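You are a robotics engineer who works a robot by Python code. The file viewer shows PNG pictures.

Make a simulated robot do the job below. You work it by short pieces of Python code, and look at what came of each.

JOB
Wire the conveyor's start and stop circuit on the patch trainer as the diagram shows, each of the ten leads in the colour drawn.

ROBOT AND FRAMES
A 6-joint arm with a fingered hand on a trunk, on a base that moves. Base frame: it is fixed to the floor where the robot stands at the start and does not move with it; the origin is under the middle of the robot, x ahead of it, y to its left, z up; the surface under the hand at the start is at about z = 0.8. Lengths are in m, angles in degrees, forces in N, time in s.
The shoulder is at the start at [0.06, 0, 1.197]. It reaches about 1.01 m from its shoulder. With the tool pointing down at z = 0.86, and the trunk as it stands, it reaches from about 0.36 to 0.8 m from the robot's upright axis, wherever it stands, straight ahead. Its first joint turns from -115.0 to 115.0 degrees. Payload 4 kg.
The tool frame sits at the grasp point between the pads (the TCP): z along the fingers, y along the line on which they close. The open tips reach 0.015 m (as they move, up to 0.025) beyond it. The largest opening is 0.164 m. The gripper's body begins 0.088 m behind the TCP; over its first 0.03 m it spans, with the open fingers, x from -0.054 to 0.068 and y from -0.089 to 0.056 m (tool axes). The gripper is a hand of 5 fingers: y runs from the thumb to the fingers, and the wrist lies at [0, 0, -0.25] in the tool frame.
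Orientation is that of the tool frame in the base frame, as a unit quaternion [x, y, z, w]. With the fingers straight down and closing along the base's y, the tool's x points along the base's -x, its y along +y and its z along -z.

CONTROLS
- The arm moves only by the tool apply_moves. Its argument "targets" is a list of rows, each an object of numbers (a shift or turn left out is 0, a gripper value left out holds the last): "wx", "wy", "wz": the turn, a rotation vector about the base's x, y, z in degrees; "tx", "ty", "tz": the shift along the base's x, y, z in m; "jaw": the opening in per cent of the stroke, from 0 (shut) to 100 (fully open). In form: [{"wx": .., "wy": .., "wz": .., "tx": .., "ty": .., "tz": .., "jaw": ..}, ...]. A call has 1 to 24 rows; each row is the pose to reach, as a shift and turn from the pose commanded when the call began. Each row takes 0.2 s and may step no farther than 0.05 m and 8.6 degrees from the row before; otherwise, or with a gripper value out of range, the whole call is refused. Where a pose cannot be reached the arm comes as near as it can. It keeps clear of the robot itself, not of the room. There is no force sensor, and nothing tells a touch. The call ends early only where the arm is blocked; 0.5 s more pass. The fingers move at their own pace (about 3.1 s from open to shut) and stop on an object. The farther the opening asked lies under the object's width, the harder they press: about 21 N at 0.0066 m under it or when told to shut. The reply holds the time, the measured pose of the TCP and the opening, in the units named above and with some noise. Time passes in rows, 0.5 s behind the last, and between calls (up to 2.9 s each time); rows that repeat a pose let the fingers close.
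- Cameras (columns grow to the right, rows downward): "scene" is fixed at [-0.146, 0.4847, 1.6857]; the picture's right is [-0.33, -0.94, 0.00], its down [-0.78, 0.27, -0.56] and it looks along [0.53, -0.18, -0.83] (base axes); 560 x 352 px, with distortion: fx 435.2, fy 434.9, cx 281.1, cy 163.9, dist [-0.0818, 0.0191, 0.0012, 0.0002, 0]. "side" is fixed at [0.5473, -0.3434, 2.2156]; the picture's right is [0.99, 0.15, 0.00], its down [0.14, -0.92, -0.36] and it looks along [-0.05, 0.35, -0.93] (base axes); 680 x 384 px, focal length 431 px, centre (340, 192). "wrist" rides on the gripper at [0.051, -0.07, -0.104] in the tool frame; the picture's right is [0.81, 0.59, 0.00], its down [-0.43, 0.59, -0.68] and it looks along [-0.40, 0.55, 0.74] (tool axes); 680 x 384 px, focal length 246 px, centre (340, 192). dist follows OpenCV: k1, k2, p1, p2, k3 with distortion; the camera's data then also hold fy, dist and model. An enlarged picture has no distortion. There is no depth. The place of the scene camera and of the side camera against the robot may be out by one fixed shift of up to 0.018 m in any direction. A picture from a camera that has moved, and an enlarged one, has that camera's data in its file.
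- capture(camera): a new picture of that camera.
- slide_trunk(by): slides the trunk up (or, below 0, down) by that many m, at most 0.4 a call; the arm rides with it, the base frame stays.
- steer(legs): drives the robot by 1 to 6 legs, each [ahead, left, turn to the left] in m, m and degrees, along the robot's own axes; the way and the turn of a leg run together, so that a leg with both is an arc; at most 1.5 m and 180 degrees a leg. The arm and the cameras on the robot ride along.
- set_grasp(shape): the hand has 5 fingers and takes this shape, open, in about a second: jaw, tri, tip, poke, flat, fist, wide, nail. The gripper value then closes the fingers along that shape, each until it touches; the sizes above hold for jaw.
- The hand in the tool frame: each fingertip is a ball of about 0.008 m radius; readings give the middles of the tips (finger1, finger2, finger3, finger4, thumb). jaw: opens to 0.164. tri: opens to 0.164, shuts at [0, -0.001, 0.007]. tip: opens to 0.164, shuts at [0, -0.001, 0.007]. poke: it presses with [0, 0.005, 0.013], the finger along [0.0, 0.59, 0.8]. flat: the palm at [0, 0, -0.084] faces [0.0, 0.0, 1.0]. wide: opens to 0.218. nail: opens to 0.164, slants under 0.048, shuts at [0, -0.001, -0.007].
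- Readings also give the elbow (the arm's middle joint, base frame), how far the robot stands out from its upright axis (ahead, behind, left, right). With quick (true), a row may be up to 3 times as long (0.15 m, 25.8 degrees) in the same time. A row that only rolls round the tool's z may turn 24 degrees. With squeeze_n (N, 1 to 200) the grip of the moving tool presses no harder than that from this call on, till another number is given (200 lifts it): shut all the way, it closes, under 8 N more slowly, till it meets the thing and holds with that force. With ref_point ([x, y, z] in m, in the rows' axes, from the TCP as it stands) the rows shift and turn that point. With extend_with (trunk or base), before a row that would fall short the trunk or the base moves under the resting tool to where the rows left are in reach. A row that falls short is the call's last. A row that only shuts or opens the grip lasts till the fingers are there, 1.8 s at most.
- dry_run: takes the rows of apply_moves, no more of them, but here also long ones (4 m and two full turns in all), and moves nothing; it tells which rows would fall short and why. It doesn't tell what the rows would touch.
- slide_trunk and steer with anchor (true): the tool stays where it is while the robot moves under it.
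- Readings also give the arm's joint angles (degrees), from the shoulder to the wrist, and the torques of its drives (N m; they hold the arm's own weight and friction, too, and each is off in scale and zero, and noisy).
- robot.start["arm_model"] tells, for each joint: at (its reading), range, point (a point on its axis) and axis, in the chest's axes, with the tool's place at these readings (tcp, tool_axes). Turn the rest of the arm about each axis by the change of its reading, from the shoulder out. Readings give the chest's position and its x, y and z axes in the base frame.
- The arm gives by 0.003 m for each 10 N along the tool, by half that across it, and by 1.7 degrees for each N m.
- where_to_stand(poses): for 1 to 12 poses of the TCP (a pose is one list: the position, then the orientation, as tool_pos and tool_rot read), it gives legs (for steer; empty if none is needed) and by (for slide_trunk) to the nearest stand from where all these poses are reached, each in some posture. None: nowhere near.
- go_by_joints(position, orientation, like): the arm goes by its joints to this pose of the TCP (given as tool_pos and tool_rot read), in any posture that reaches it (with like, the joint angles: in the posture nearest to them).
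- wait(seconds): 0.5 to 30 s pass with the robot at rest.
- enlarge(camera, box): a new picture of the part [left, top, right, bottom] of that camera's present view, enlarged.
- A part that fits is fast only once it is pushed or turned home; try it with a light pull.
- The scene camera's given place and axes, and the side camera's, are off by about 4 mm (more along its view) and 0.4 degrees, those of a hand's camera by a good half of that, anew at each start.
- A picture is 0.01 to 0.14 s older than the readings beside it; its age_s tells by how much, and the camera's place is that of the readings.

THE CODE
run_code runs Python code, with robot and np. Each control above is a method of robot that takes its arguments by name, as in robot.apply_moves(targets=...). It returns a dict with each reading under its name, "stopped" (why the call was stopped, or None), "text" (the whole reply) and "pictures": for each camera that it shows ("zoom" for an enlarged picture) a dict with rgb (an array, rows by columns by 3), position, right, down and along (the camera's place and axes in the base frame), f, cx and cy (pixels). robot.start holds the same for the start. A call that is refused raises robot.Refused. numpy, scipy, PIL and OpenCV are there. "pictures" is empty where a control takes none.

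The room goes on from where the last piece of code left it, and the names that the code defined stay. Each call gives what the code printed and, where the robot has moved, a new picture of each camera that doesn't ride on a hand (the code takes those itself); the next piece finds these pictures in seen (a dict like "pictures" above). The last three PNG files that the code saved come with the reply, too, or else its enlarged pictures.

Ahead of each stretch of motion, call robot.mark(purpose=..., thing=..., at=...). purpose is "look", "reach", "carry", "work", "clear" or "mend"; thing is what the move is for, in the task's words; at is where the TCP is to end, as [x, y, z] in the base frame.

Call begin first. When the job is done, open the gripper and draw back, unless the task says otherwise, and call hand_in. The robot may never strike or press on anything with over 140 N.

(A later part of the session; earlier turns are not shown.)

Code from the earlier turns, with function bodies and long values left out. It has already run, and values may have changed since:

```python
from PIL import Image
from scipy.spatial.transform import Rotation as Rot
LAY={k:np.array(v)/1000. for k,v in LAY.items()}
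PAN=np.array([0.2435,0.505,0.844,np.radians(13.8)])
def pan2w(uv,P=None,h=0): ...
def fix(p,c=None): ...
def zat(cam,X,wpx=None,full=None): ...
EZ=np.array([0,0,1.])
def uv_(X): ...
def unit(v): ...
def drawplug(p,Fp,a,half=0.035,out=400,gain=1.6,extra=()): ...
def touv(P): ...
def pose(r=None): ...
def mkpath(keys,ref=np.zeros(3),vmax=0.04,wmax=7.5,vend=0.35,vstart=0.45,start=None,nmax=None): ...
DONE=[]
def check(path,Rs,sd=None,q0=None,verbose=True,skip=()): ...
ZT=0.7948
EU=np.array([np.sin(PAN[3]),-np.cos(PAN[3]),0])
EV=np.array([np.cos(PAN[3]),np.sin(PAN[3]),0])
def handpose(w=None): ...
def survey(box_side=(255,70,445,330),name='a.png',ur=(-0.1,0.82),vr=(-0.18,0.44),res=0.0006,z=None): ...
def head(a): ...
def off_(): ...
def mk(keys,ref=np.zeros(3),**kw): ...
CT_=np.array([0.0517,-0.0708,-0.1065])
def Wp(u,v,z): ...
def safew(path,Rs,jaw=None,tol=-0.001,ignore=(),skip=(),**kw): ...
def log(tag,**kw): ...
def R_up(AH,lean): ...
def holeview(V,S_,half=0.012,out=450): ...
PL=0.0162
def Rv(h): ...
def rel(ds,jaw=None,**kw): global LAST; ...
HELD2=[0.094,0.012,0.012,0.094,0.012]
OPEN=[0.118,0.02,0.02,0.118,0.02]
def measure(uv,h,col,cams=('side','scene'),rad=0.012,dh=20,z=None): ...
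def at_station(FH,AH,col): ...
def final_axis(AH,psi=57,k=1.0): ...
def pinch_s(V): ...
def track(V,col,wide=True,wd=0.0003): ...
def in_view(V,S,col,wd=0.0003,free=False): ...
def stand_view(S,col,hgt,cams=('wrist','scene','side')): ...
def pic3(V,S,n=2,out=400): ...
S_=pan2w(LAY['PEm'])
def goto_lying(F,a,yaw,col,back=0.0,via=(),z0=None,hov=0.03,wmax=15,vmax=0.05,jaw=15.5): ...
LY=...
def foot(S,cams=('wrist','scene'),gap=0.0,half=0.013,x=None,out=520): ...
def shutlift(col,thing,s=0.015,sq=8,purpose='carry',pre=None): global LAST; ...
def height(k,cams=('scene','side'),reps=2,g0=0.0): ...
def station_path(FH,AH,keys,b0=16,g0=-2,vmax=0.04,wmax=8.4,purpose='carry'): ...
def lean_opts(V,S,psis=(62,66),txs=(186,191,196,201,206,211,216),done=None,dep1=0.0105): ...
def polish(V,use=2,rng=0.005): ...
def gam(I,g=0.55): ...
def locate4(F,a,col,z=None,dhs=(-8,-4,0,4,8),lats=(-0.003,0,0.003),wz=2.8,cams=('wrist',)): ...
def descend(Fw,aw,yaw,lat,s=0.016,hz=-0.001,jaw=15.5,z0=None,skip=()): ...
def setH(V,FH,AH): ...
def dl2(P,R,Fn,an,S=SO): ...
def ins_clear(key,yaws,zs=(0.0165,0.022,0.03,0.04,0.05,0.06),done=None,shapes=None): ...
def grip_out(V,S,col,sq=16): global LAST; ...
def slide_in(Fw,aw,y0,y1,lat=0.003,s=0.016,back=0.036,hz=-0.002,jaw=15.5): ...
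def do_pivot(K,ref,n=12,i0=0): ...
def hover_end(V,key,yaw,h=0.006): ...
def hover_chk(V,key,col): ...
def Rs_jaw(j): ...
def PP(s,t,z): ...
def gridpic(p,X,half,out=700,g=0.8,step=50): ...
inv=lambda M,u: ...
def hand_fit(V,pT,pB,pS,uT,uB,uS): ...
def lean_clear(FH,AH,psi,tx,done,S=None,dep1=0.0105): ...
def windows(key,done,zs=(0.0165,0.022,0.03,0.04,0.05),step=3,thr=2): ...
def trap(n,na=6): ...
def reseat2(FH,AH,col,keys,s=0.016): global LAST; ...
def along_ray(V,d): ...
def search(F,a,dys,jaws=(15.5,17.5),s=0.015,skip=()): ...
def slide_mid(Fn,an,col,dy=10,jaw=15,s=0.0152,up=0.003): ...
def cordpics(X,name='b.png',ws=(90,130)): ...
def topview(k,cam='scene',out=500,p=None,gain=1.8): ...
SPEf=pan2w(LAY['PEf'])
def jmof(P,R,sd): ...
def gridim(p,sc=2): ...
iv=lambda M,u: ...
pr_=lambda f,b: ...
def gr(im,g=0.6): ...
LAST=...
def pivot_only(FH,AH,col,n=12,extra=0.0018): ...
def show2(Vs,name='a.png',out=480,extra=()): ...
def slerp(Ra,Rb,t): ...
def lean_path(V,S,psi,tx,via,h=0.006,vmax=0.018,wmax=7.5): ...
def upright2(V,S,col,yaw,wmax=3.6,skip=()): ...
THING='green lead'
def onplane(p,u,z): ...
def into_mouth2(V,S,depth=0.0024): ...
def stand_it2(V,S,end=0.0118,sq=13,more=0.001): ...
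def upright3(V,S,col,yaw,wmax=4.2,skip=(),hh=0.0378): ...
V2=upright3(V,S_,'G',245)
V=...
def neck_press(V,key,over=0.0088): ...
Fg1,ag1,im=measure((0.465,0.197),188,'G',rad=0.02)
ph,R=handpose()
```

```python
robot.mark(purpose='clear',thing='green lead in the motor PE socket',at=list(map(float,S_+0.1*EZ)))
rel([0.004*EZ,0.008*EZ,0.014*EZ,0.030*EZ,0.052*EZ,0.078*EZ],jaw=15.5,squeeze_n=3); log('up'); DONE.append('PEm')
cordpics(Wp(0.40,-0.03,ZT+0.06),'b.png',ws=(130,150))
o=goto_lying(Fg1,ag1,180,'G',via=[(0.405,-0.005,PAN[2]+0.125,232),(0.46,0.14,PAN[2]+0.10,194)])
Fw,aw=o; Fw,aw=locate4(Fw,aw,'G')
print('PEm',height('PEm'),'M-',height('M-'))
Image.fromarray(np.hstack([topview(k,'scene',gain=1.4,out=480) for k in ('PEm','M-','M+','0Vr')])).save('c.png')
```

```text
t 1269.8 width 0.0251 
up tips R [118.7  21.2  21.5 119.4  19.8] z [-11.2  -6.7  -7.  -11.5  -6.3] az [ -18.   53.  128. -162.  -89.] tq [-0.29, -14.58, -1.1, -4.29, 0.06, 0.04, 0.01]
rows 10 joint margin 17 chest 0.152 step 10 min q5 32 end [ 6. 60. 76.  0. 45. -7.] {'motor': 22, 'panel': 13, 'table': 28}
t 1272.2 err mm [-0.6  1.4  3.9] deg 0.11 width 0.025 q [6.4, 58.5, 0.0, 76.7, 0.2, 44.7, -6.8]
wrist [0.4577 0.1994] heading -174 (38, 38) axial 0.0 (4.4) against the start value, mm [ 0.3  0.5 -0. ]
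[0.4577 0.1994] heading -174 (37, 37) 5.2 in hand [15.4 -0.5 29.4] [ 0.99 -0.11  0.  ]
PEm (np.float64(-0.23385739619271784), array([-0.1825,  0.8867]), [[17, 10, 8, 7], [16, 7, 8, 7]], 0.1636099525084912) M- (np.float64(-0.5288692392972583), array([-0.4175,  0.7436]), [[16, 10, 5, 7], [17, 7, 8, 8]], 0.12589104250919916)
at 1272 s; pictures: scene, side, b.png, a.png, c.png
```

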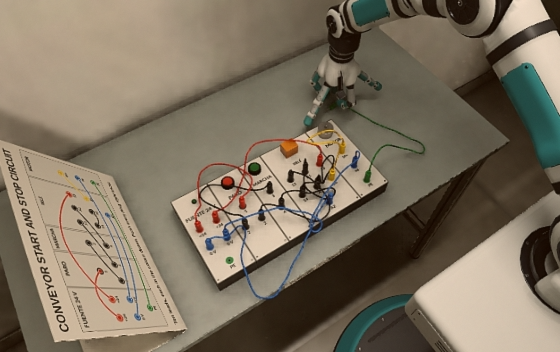

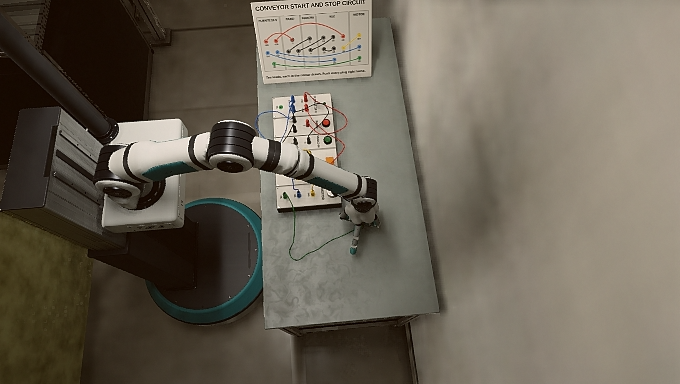

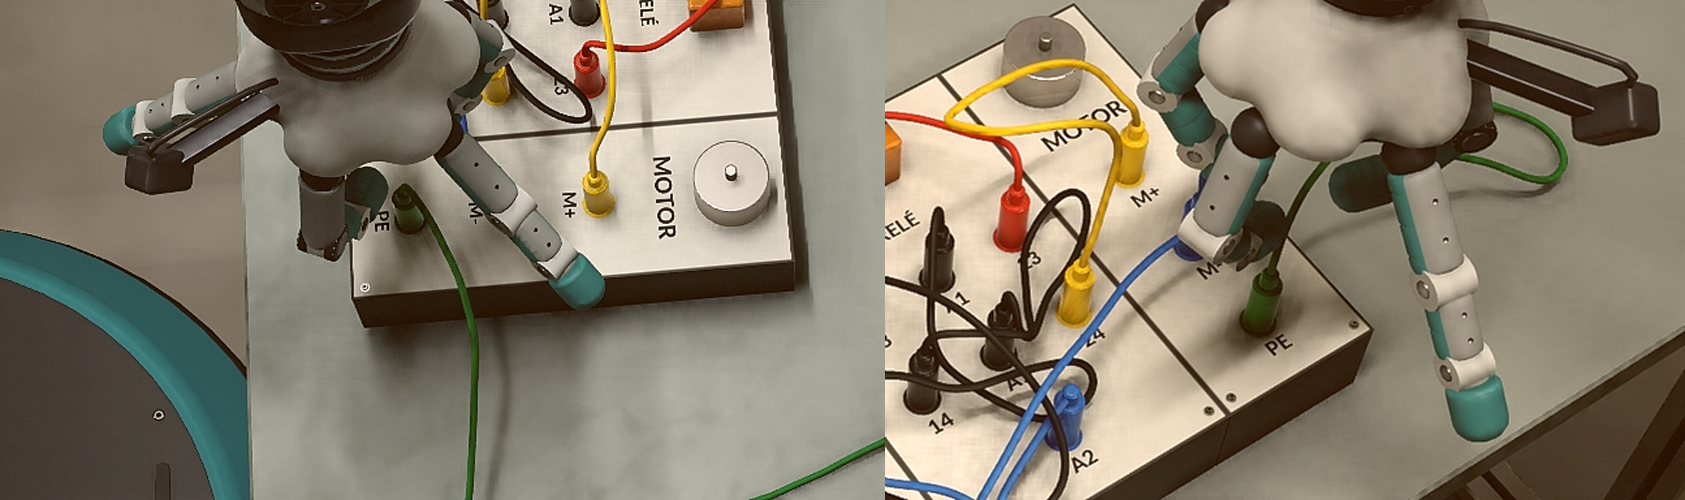

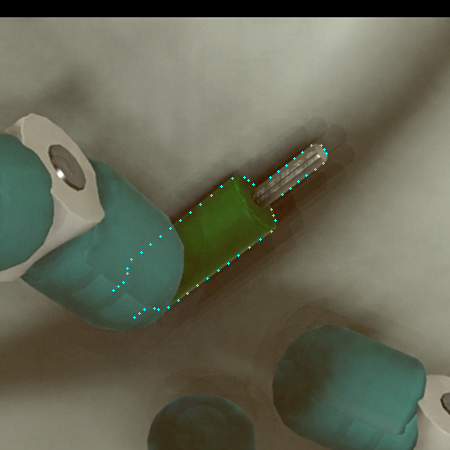

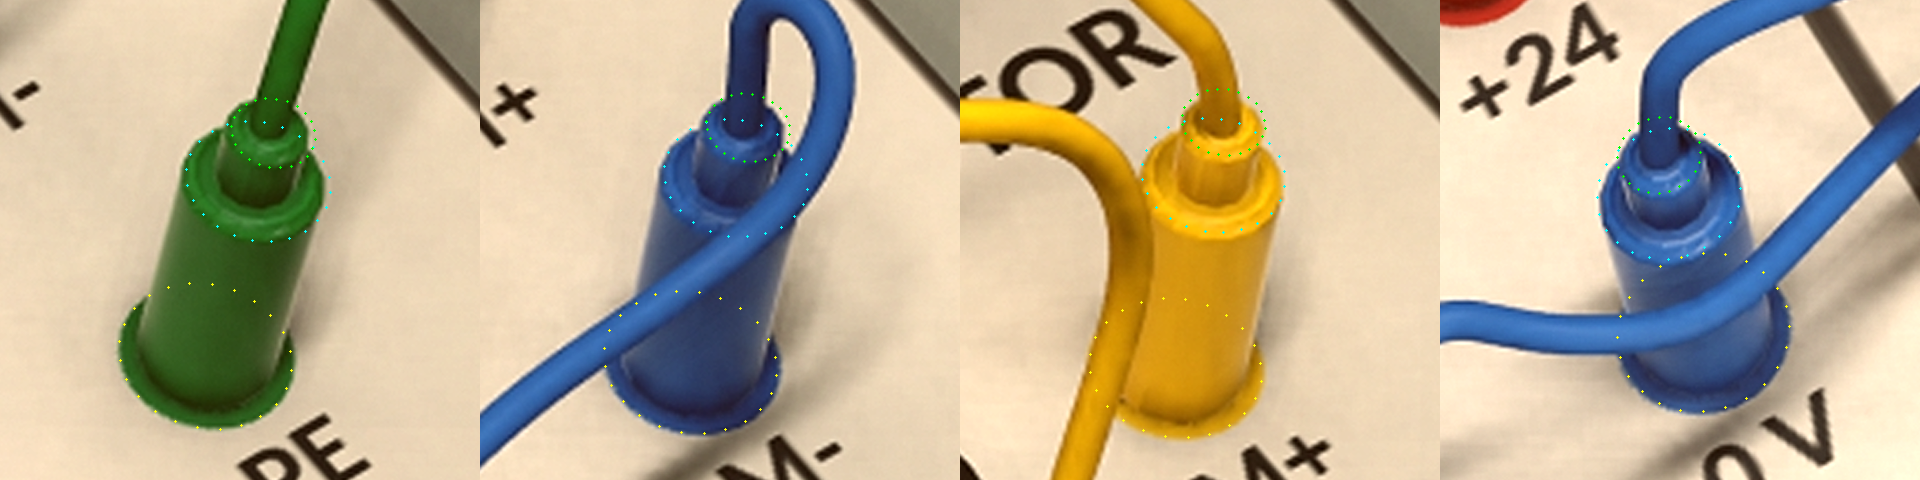

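```python
if descend(Fw,aw,head(aw)-5,0.002,s=0.0157,hz=-0.0006):
    log('down'); Fn,an=locate4(Fw,aw,'G',dhs=(-3,0,3),lats=(-0.002,0,0.002)); ph,R=handpose(); c=R.T@(Fn-0.0155*an-ph); print(np.round(c*1000,1))
    tz=np.array(LAST['fingertips'])[[1,2,4],2].mean()
    if abs(c[0])<0.002 and abs(c[1])<0.006 and (ph[2]-ZT<0.0008 or tz<-0.0078):
        FH,AH,im=shutlift('G',THING,0.0155); Image.fromarray(gam(im,0.8)).save('b.png'); cordpics(Wp(0.52,0.12,ZT),'c.png',ws=(190,190))
    else: print('look first')
```

```text
rows 6 joint margin 37 chest 0.361 step 1 min q5 43 end [ 6. 64. 73.  0. 43. -8.] {'motor': 22, 'panel': 12, 'table': -5}
t 1273.9 err mm [-0.8 -2.4  0.6] deg 0.51 width 0.0262 q [6.3, 62.9, 0.0, 74.3, -0.2, 42.3, -7.9]
hand over surface 0.6 [ 0.3 -1.8  1.2] torques [-27.81, -0.6, -5.67] [-23.43, -1.21, -4.5]
down tips R [118.7  20.9  20.7 119.4  20.1] z [-11.2  -7.7  -7.6 -11.5  -7. ] az [ -18.   54.  124. -162.  -88.] tq [-0.15, -23.43, -1.21, -4.5, 0.11, 0.03, 0.08]
[0.4587 0.1996] heading -174 (48, 48) 7.8 in hand [16.5 -2.9 -5.9] [ 1.   -0.08 -0.01]
[ 1.  -1.6 -5.9]
shut 0.0142 1274.6
lifted tips R [104.6  14.   13.7 103.   13.3] z [ 0.4 -8.1 -7.8  0.  -7.7] az [ -18.   56.  123. -162.  -90.] tq [-0.02, -27.99, -1.02, -6.27, 0.06, 0.05, 0.02]
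0.0126
front [16.3 -1.2 -6.8] axis [ 0.997 -0.025 -0.067] psi -4 (38, 38) ['T s=16.0 d=12.7', 'f2 s=8.6 d=12.6', 'f3 s=24.0 d=12.4'] off chord 2.3 | tip [0.4412 0.202 ] -8.7 over panel tilt 93.6
at 1276 s; pictures: scene, side, a.png, b.png, c.png
```

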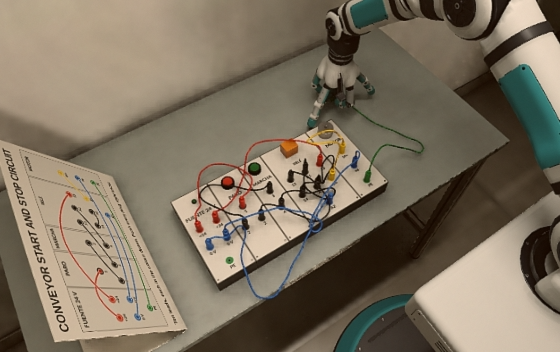

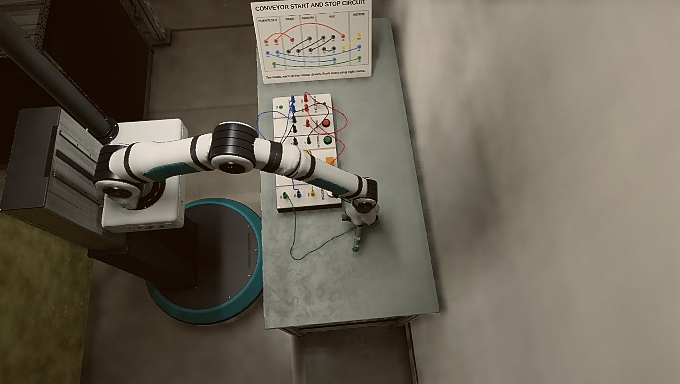

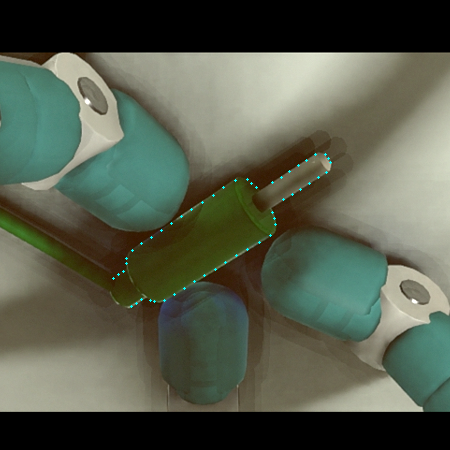

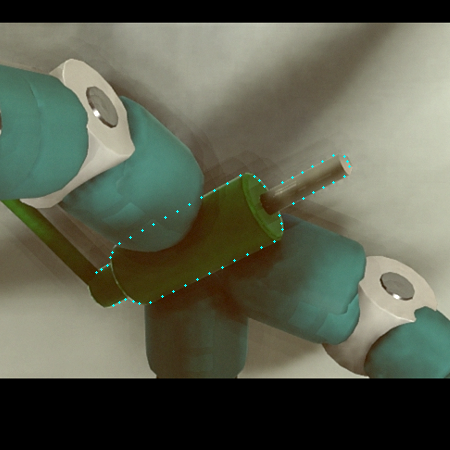

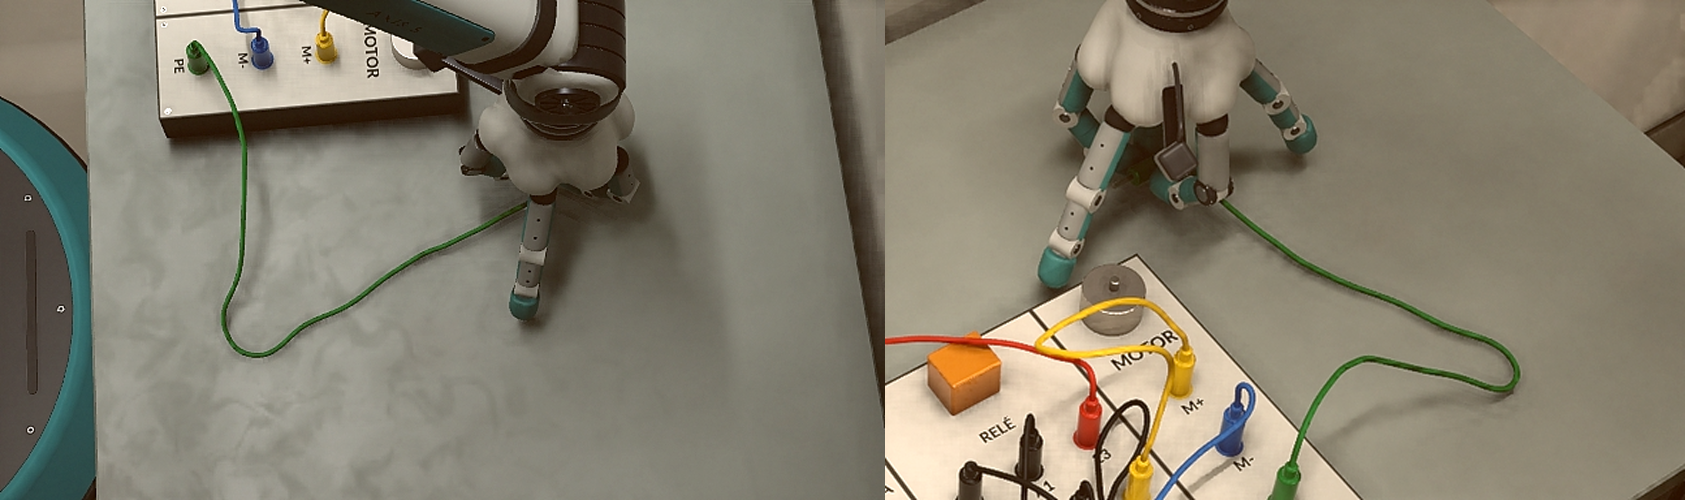

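```python
path,K,ref=station_path(FH,AH,[(0.50,0.185,ZT+0.11,181,0),(0.55,0.11,ZT+0.21,181,0),(0.565,-0.01,ZT+0.255,181,0),(0.548,-0.082,ZT+0.19,182,4),(0.505,-0.076,ZT+0.095,182,10)])
if safew(path,HELD2,jaw=0,squeeze_n=8):
    F2,A2,im,x=at_station(FH,AH,'G'); Image.fromarray(gam(im,0.7)).save('a.png'); cordpics(Wp(0.5,-0.01,ZT+0.03),'c.png',ws=(170,190))
    Image.fromarray(gam(robot.capture(camera='wrist')['pictures']['wrist']['rgb'],0.6)).resize((1360,768)).save('b.png')
```

```text
rows 19 joint margin 12 chest 0.130 step 22 min q5 18 end [ -3.  34. 133. -57.  19.  58.] {'motor': 26, 'panel': 5, 'table': 2, 'M-': 26, 'PEm': 23}
t 1280.0 err mm [ 1.   3.6 -3.2] deg 0.62 width 0.0123 q [-2.7, 34.3, 0.0, 133.2, -54.6, 19.3, 55.6]
front [16.6 -1.1 -7.7] axis [ 0.997 -0.041 -0.07 ] psi -4 (42, 43) ['T s=16.0 d=12.3', 'f2 s=9.8 d=11.7', 'f3 s=23.9 d=11.1'] off chord 1.3 | tip [ 0.4188 -0.0688] -8.0 over panel tilt 78.4
no sockets seen
tip [ 0.4188 -0.0688] 8.0 under the top
at 1280 s; pictures: scene, side, a.png, c.png, b.png
```

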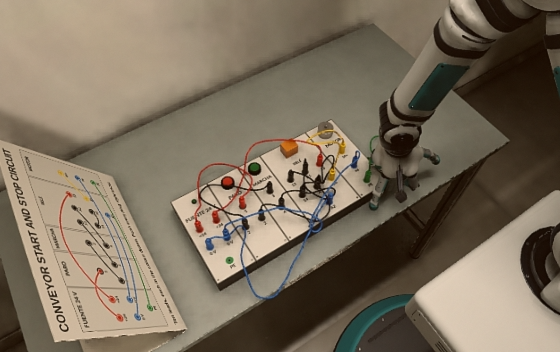

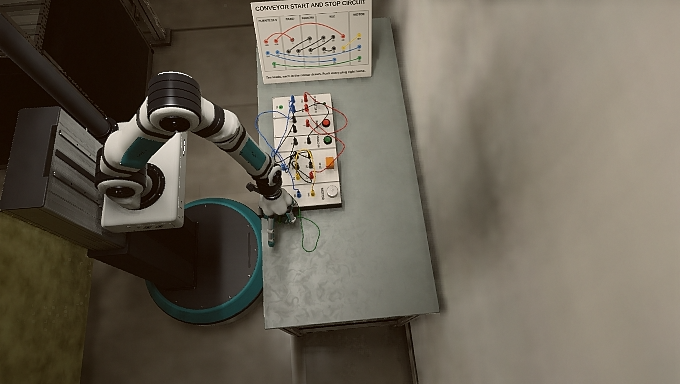

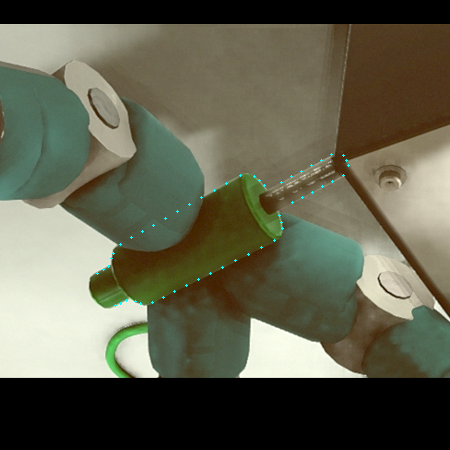

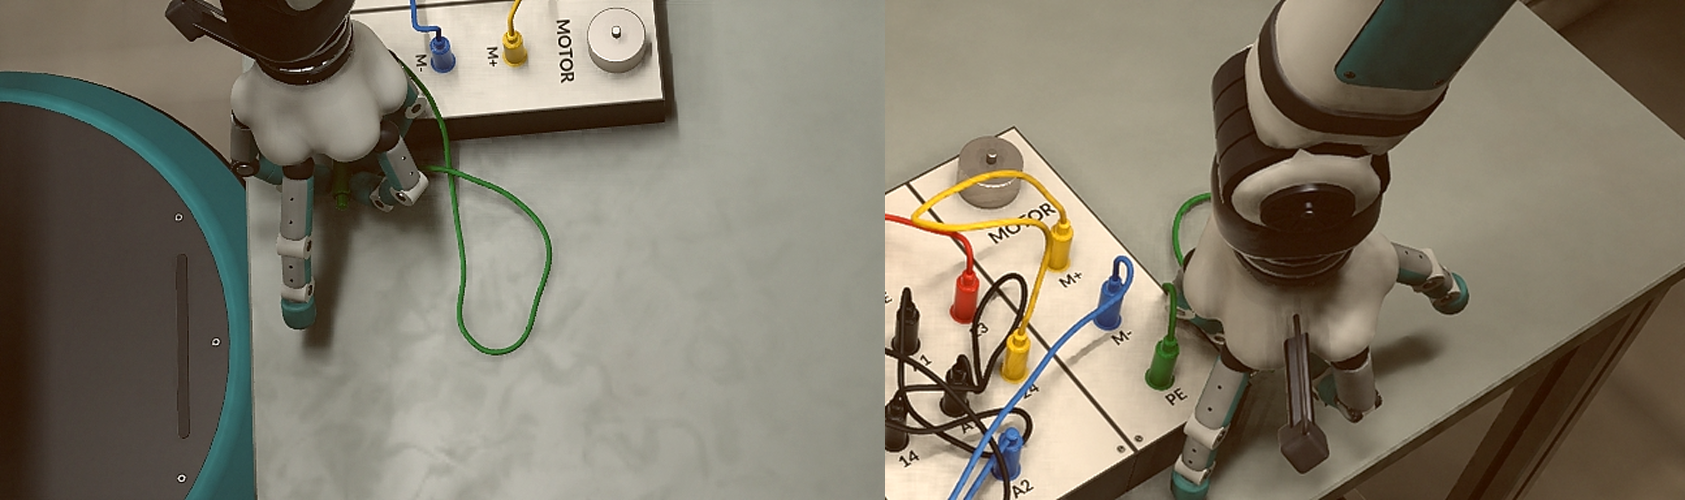

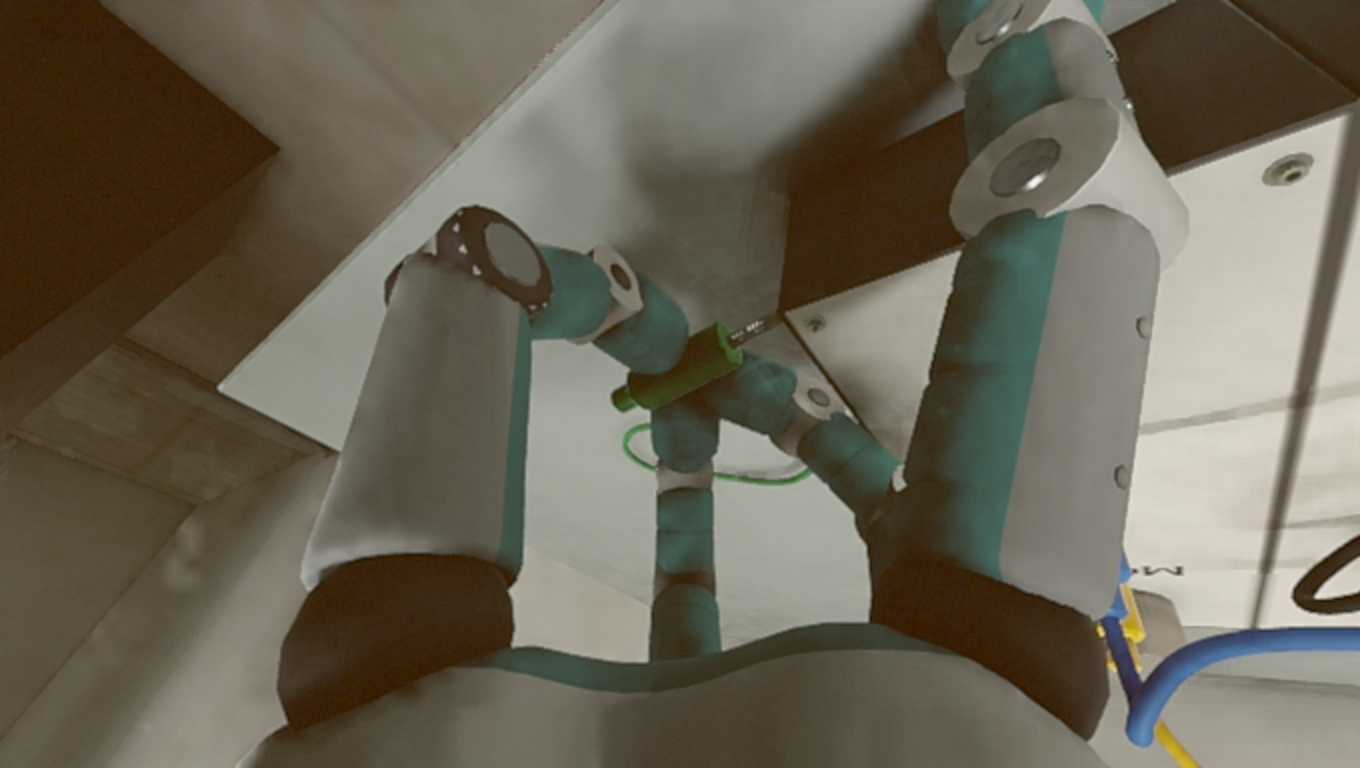

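```python
V=pivot_only(F2,A2,'G',n=13); log('tipped')
Vs=[V,polish(V,use=2)]
show2(Vs); cordpics(Wp(0.47,-0.03,ZT+0.04),'c.png',ws=(130,160))
o=lean_opts(V,SPEf,psis=(62,66),txs=(246,252,258,264,270))
for x in o[:10]: print('%.1f psi %d tool x %d jm %.0f'%(x[0],x[1],x[2],x[4]),x[5])
```

```text
rows 9 joint margin 13 chest 0.149 step 6 min q5 16 end [  1.  30. 134. -19.  16.  17.] {'panel': 1, 'table': 0, 'M-': 15, 'PEm': 17}
t 1282.1 err mm [-0.8 -1.1  0.7] deg 0.44 width 0.0112 q [0.9, 28.8, 0.0, 134.3, -19.3, 16.9, 17.5]
no sockets seen
front [ 8.3 -0.   7.3] axis [0.648 0.055 0.76 ] psi 49 (29, 32) ['T s=17.3 d=12.2', 'f2 s=12.9 d=14.1', 'f3 s=21.7 d=10.0'] off chord 0.9 | tip [ 0.4162 -0.0672] -5.8 over panel tilt 34.9
tipped tips R [93.6 11.9 11.2 93.1 12.7] z [ 5.1 -9.  -8.8  4.7 -7.5] az [ -18.   56.  129. -162.  -90.] tq [0.08, -16.37, -0.98, -2.24, 0.06, -0.15, 0.02]
front [7.7 0.6 8.1] axis [0.588 0.102 0.802] psi 53 ((33, 33), 'axial -0.0 (4.0)') ['T s=18.3 d=11.9', 'f2 s=13.3 d=14.1', 'f3 s=21.3 d=10.5'] off chord 0.5 | tip [ 0.418  -0.0658] -7.0 over panel tilt 31.2
4.4 psi 62 tool x 246 jm 41 {'panel': 7, 'table': 5, '0Vl': 7, '2l': 6}
4.3 psi 62 tool x 252 jm 38 {'panel': 7, 'table': 5, '0Vl': 10, '2l': 13}
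4.2 psi 66 tool x 252 jm 38 {'panel': 8, 'table': 10, '0Vl': 7, '2l': 13}
4.1 psi 62 tool x 258 jm 36 {'panel': 7, 'table': 5, '0Vl': 13}
4.1 psi 66 tool x 258 jm 36 {'panel': 8, 'table': 10, '0Vl': 10}
4.0 psi 62 tool x 264 jm 34 {'panel': 7, 'table': 5, '+24r': 13}
3.9 psi 66 tool x 264 jm 34 {'panel': 8, 'table': 10, '0Vl': 13, '+24r': 9}
3.9 psi 62 tool x 270 jm 32 {'panel': 7, 'table': 5, '+24r': 6}
2.6 psi 66 tool x 246 jm 40 {'panel': 8, 'table': 10, '0Vl': 4, '2l': 4}
-0.6 psi 66 tool x 270 jm 33 {'panel': 8, 'table': 10, '+24r': 2}
at 1282 s; pictures: scene, side, a.png, c.png
```

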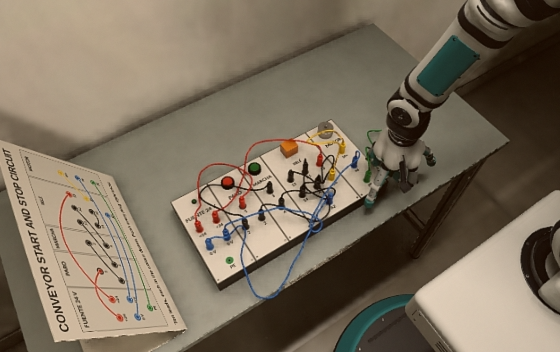

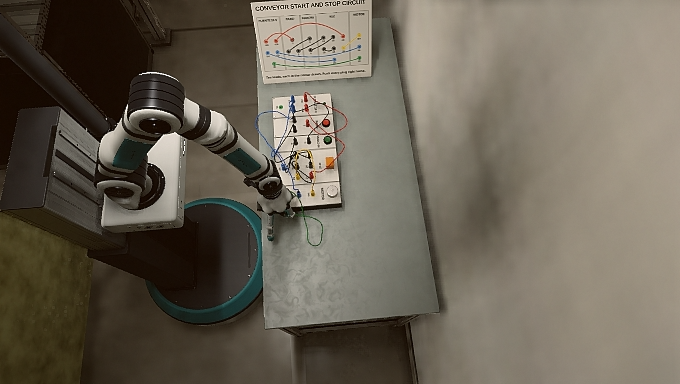

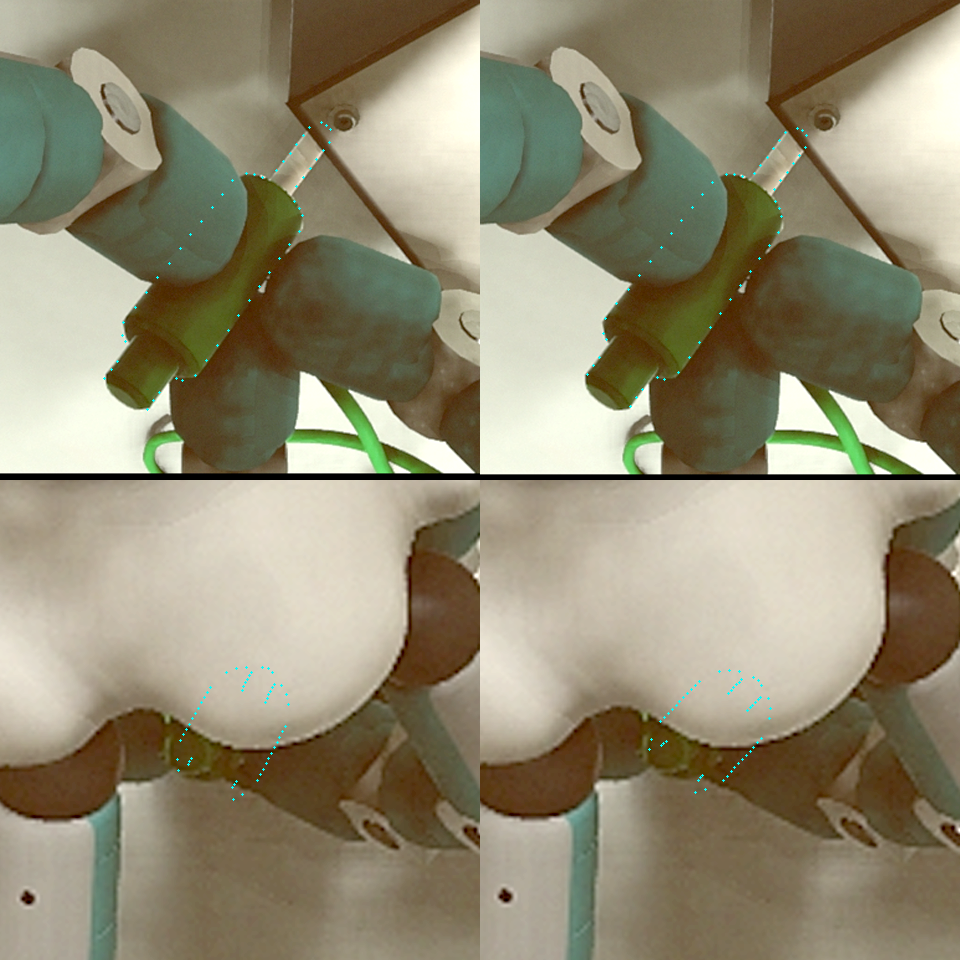

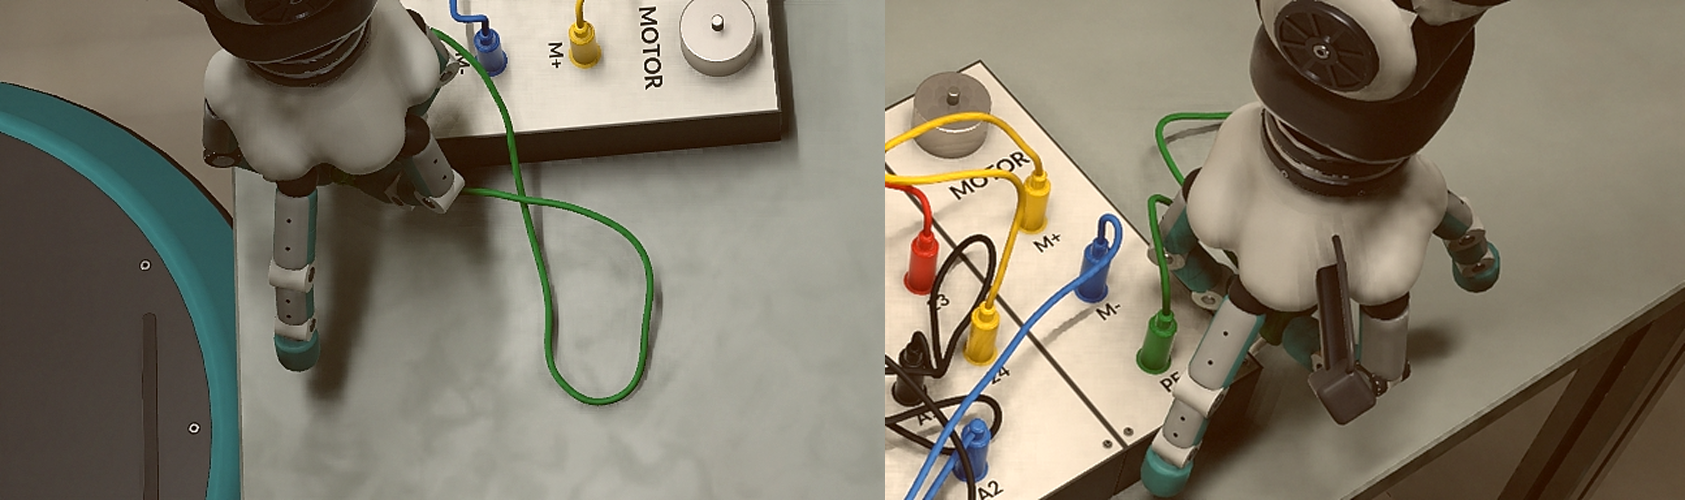

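```python
Vw=setH(V,np.array([0.0074,0.0007,0.0084]),[0.57,0.115,0.813])
X=Wp(0.06,-0.06,PAN[2]+0.0); pS=fix(zat('side',X,100)); pC=fix(zat('scene',X,180))
Image.fromarray(gridim(pS)).save('a.png'); Image.fromarray(gridim(pC)).save('b.png')
for tx in (246,252,258,264):
    AL=final_axis(Vw['AH'],65); l0=head(R_up(AL,190)[:,0])%360; Ri=R_up(AL,190+tx-l0); s=pinch_s(Vw); p=SPEf+(s+PL-0.0105)*EZ-Ri@(Vw['FH']-s*Vw['AH'])
    print(tx,np.round((touv(np.array(LAST['fingertips'])@Ri.T+p)-[0,0,PAN[2]])*1000).astype(int).tolist())
```

```text
front [7.4 0.7 8.4] axis [0.57  0.115 0.813] psi 54 (29, 32) ['T s=18.6 d=11.8', 'f2 s=13.5 d=14.3', 'f3 s=21.3 d=10.7'] off chord 0.5 | tip [ 0.4186 -0.0655] -7.5 over panel tilt 30.2
246 [[14, -131, -24], [6, -51, 21], [12, -40, 27], [79, 16, 52], [29, -55, 24]]
252 [[22, -131, -24], [6, -53, 21], [11, -41, 27], [72, 22, 52], [30, -54, 24]]
258 [[31, -131, -24], [7, -54, 21], [11, -42, 27], [65, 27, 52], [30, -53, 24]]
264 [[40, -129, -24], [8, -55, 21], [10, -43, 27], [57, 31, 52], [31, -52, 24]]
at 1282 s; pictures: a.png, b.png
```

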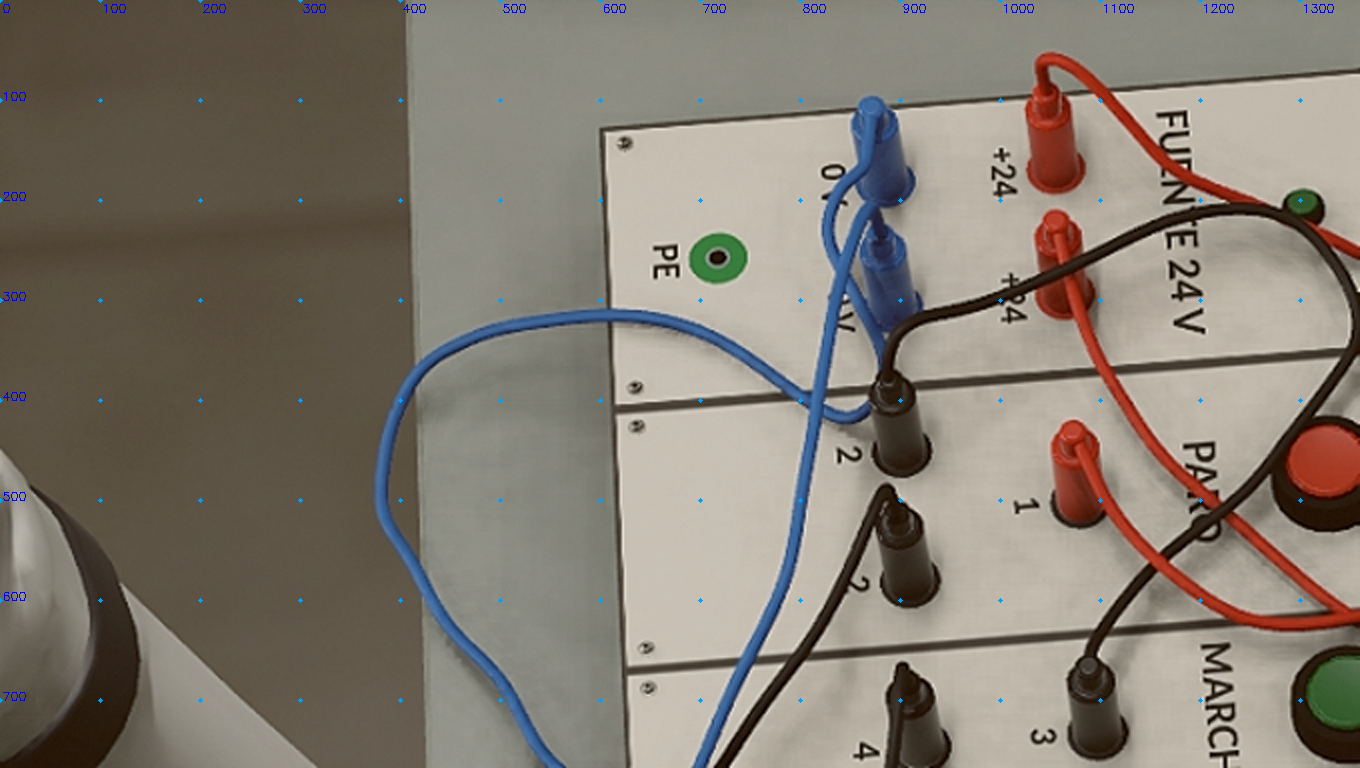

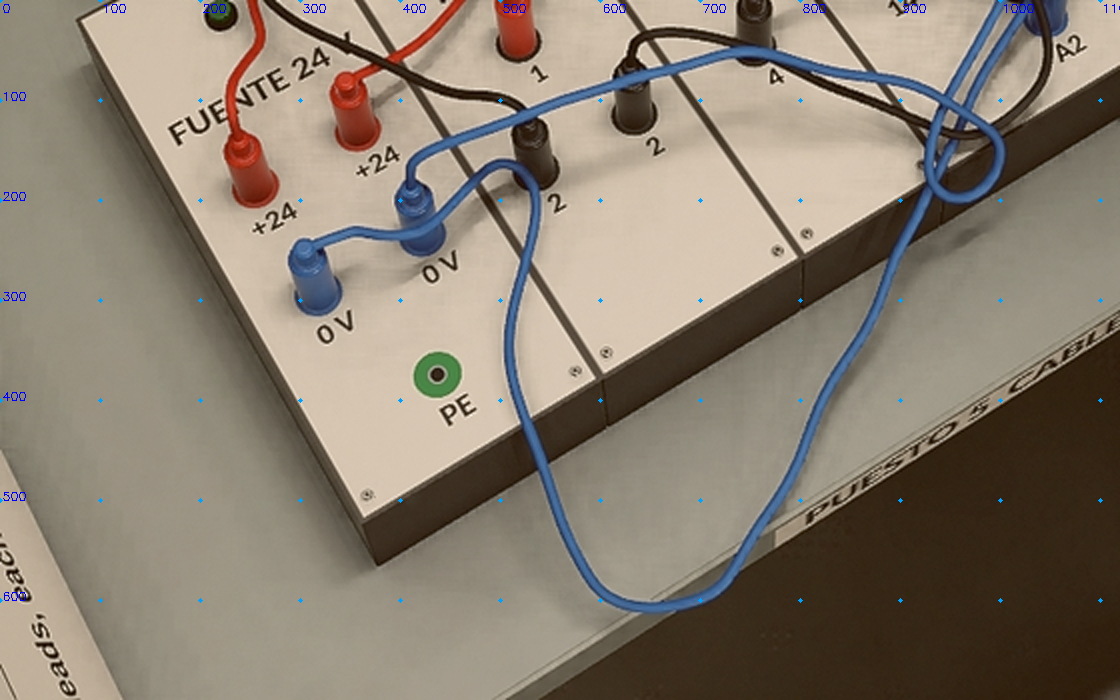

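```python
def lean_path2(V,S,psi,tx,via,h=0.007,vmax=0.034,wmax=7.0):
    AL=final_axis(V['AH'],psi); l0=head(R_up(AL,190)[:,0])%360; Ri=R_up(AL,190+tx-l0); ph,R=handpose(); tipH=V['FH']+PL*V['AH']; T=ph+R@tipH
    dr=unit(Ri@(tipH-CT_)); end=S-dr*h/abs(dr[2])
    k1=[(T+0.004*EU+0.003*EZ-0.002*EV,R),(Wp(0.425,-0.085,PAN[2]+0.003),R)]
    keys=k1+[(Wp(u,v,PAN[2]+z),slerp(R,Ri,t)) for u,v,z,t in via]+[(end+0.018*EZ-0.002*EU-0.001*EV,Ri),(end,Ri)]
    return mk(keys,tipH,vmax=vmax,wmax=wmax,vend=0.15,vstart=0.15),end-Ri@tipH
path,at=lean_path2(Vw,SPEf,65,250,[(0.426,-0.096,0.045,0.0),(0.375,-0.092,0.125,0.08),(0.255,-0.088,0.155,0.36),(0.125,-0.078,0.135,0.72),(0.036,-0.06,0.075,1.0)])
o=off_(); c=check([(a+o,b) for a,b in path],HELD2); print(np.round(c['Qs']).astype(int).tolist())
tipH=Vw['FH']+PL*Vw['AH']; print(np.round([(uv_(p+o+R@tipH)-[0,0,PAN[2]])*1000 for p,R in path]).astype(int).tolist())
```

```text
rows 22 joint margin 5 chest 0.098 step 6 min q5 16 end [-56.  43. 105. -44.  38.  24.] {'panel': 12, '0Vl': 16, '2l': 17, 'M-': 21, 'PEm': 16}
[[2, 29, 135, -20, 17, 18], [2, 27, 137, -21, 16, 18], [2, 21, 140, -18, 19, 15], [2, 15, 141, -14, 23, 11], [-1, 10, 142, -13, 28, 10], [-5, 6, 141, -13, 33, 11], [-10, 3, 140, -13, 36, 14], [-16, 3, 139, -15, 39, 16], [-22, 3, 137, -17, 40, 18], [-28, 4, 135, -19, 42, 20], [-33, 6, 133, -21, 43, 22], [-38, 9, 130, -24, 43, 22], [-43, 12, 127, -26, 44, 23], [-46, 15, 124, -29, 44, 22], [-50, 19, 120, -31, 44, 21], [-52, 23, 117, -34, 44, 19], [-54, 28, 114, -37, 43, 18], [-56, 33, 110, -39, 42, 17], [-56, 38, 107, -41, 41, 20], [-57, 41, 105, -42, 40, 22], [-56, 43, 105, -43, 39, 23], [-56, 43, 105, -44, 38, 24]]
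[[422, -67, -5], [425, -82, 1], [426, -93, 26], [424, -97, 58], [410, -96, 88], [390, -94, 113], [363, -91, 131], [333, -90, 142], [302, -90, 150], [270, -89, 154], [238, -87, 155], [207, -86, 152], [175, -84, 147], [144, -81, 140], [114, -76, 132], [87, -71, 119], [62, -66, 102], [39, -61, 80], [25, -57, 51], [20, -55, 27], [21, -54, 12], [22, -54, 7]]
at 1282 s; pictures: none, as the robot has not moved
```

```python
robot.mark(purpose='carry',thing=THING+' to the supply PE socket',at=list(map(float,at)))
if safew(path,HELD2,jaw=0):
    log('over'); Vt=track(Vw,'G'); Vp=polish(Vt,rng=0.004,use=2); show2([Vt,Vp],extra=[SPEf]); Image.fromarray(np.hstack([holeview(v,SPEf,out=500) for v in (Vt,Vp)])).save('b.png'); cordpics(Wp(0.2,-0.04,PAN[2]+0.03),'c.png',ws=(270,340))
```

```text
rows 22 joint margin 5 chest 0.098 step 6 min q5 16 end [-56.  43. 105. -44.  38.  24.] {'panel': 12, '0Vl': 16, '2l': 17, 'M-': 21, 'PEm': 16}
t 1287.0 err mm [-2.9  0.8 -0.4] deg 0.28 width 0.0112 q [-56.5, 42.7, 0.0, 105.3, -43.3, 38.2, 22.9]
over tips R [93.6 11.9 11.2 93.1 12.7] z [ 5.1 -9.  -8.8  4.7 -7.5] az [ -18.   56.  129. -162.  -90.] tq [0.27, -23.29, -1.05, -3.98, -0.25, 0.25, -0.04]
wrist tied to ['PEf'] shift [-0.7  0.4 -0.4] [0.   0.01 0.01] rms 0.0
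front [7.4 0.7 7.7] axis [0.571 0.111 0.813] psi 54 (40, 40) ['T s=18.0 d=11.8', 'f2 s=12.9 d=13.9', 'f3 s=20.7 d=10.6'] off chord 0.1 | tip [ 0.0179 -0.0557] 6.8 over panel tilt 10.4
front [ 8.1 -0.6  5.6] axis [0.582 0.101 0.807] psi 54 ((53, 62), 'axial 0.0 (8.6)') ['T s=16.4 d=10.6', 'f2 s=11.5 d=13.8', 'f3 s=19.5 d=11.9'] off chord -1.2 | tip [ 0.0185 -0.0577] 8.5 over panel tilt 10.9
at 1287 s; pictures: scene, side, a.png, b.png, c.png
```

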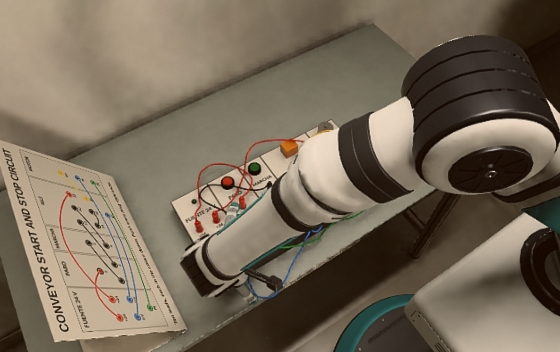

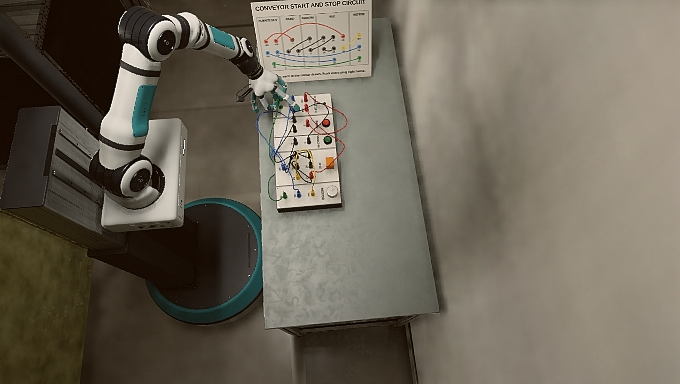

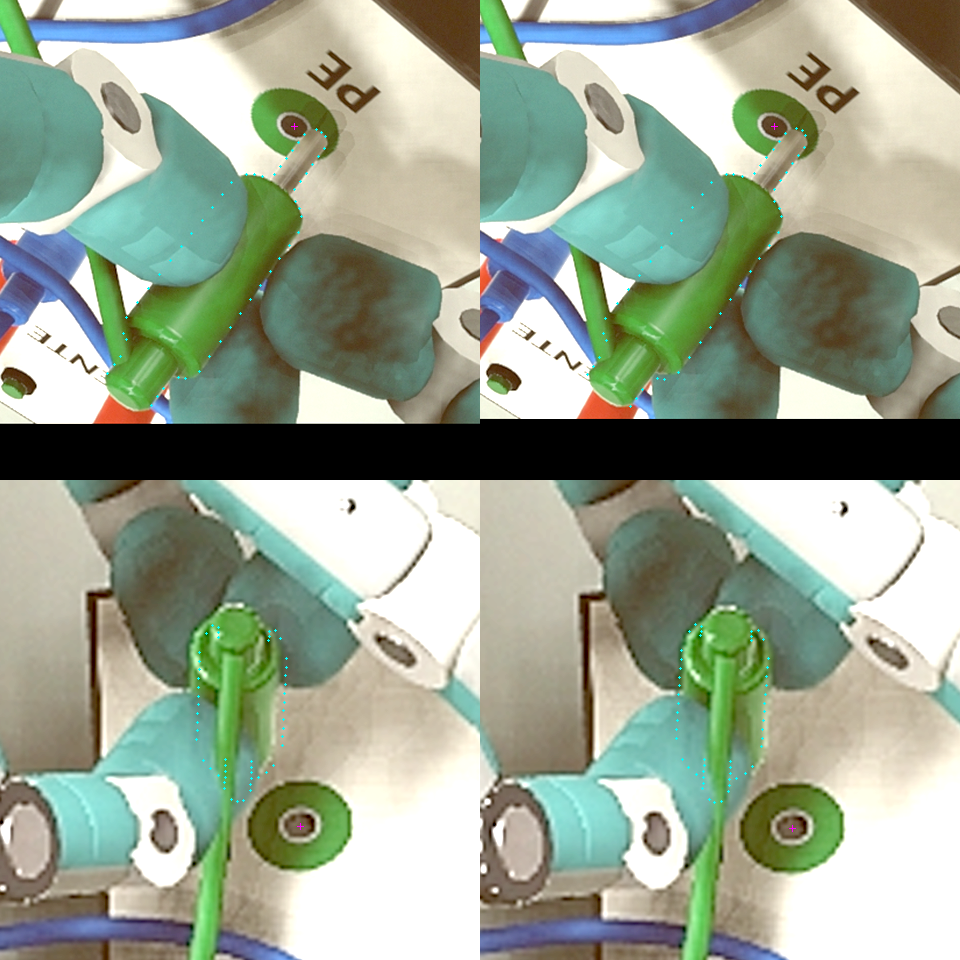

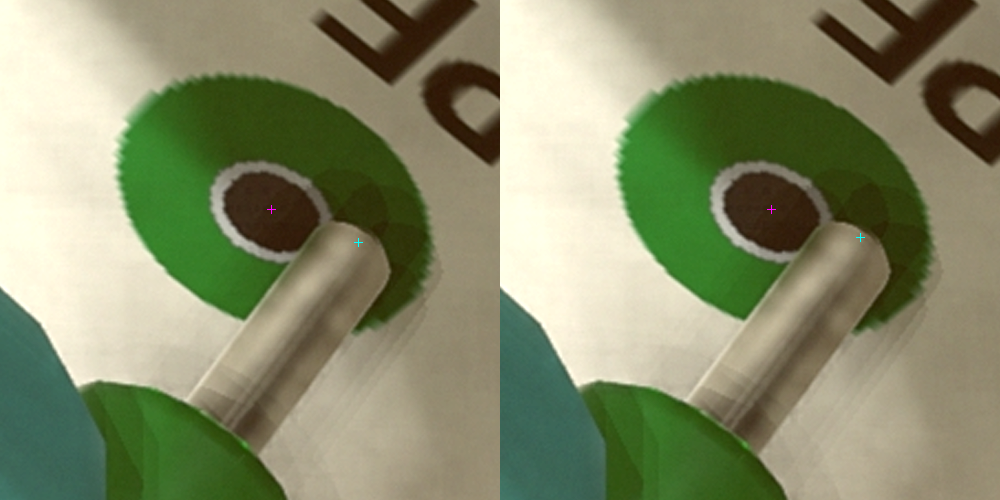

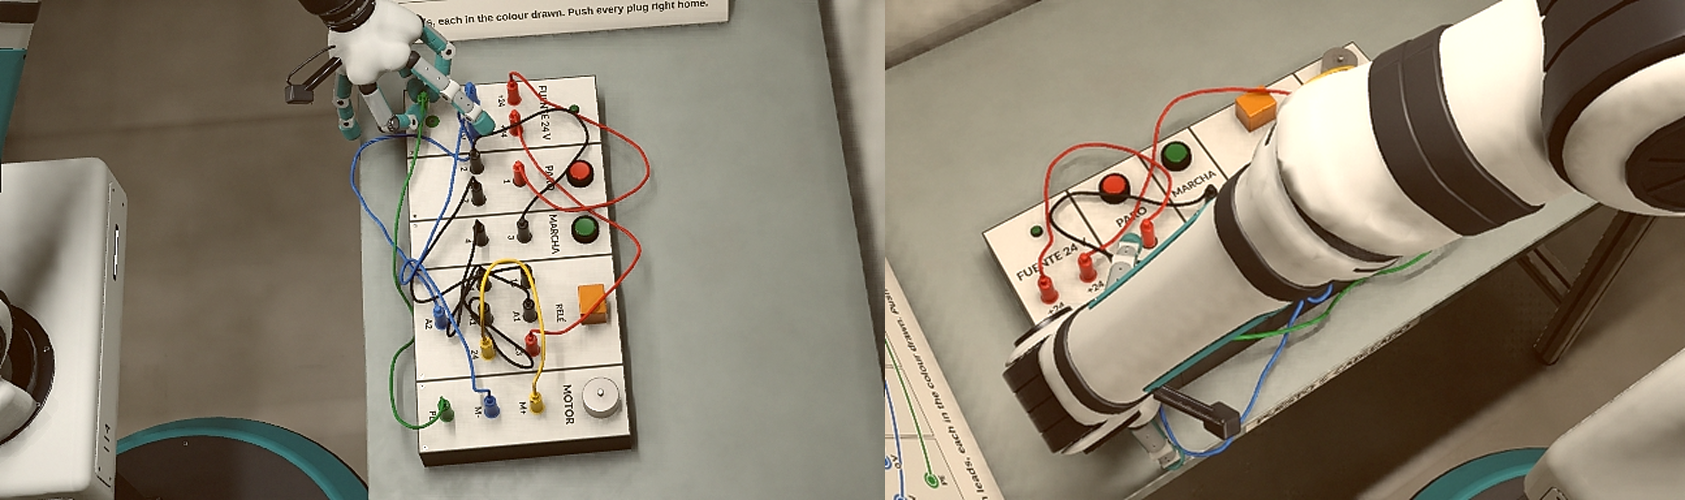

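```python
V=setH(Vt,0.7*Vp['FH']+0.3*Vt['FH'],0.7*Vp['AH']+0.3*Vt['AH'])
robot.mark(purpose='work',thing=THING+': put the plug in the supply PE socket',at=list(map(float,SPEf+0.02*EZ)))
into_mouth2(V,SPEf); Vm=in_view(V,SPEf,'G'); im1=holeview(Vm,SPEf,out=600); log('mouth')
Image.fromarray(np.hstack([im1]+[gam(drawplug(Vm['L'][i],Vm['F'],Vm['a'],0.036,600,2.0,extra=[SPEf]),0.7) for i in (0,1)])).save('a.png')
windows('PEf',DONE,zs=(0.026,0.032,0.04,0.05)); windows('PEf',DONE)
```

```text
front [ 7.9 -0.2  6.2] axis [0.579 0.104 0.809] psi 54 (40, 40) ['T s=16.9 d=10.9', 'f2 s=12.0 d=13.8', 'f3 s=19.8 d=11.5'] off chord -0.8 | tip [ 0.0183 -0.0571] 8.0 over panel tilt 10.7
t 1288.0 width 0.0114 
wrist tied to ['PEf'] shift [-0.7  1.1 -0.1] [0.01 0.01 0.01] rms 0.0
front [9.  0.4 4.9] axis [0.638 0.122 0.76 ] psi 49 (25, 26) ['T s=16.7 d=11.2', 'f2 s=10.8 d=12.5', 'f3 s=19.6 d=11.4'] off chord -1.2 | tip [ 0.0198 -0.0469] -0.1 over panel tilt 15.3
mouth tips R [93.6 11.5 11.2 93.1 12.7] z [ 5.1 -8.8 -8.8  4.7 -7.5] az [ -18.   54.  129. -162.  -90.] tq [0.36, -20.69, -1.25, -4.03, -0.15, 0.11, -0.08]
PEf [] [(42, 4), (45, 6), (48, 3), (72, 3), (96, 3), (99, 6), (102, 4), (138, 2), (141, 5), (144, 7), (147, 5), (150, 2), (210, 2), (213, 4), (258, 4), (261, 6), (264, 3), (288, 3), (312, 3), (315, 6), (318, 4), (354, 2), (357, 4)]
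PEf [] [(42, 3), (45, 5), (48, 3), (72, 3), (96, 3), (99, 5), (102, 3), (138, 2), (141, 4), (144, 5), (147, 4), (150, 2), (210, 2), (258, 3), (261, 5), (264, 3), (288, 3), (312, 3), (315, 5), (318, 3), (354, 2)]
at 1288 s; pictures: scene, side, a.png
```

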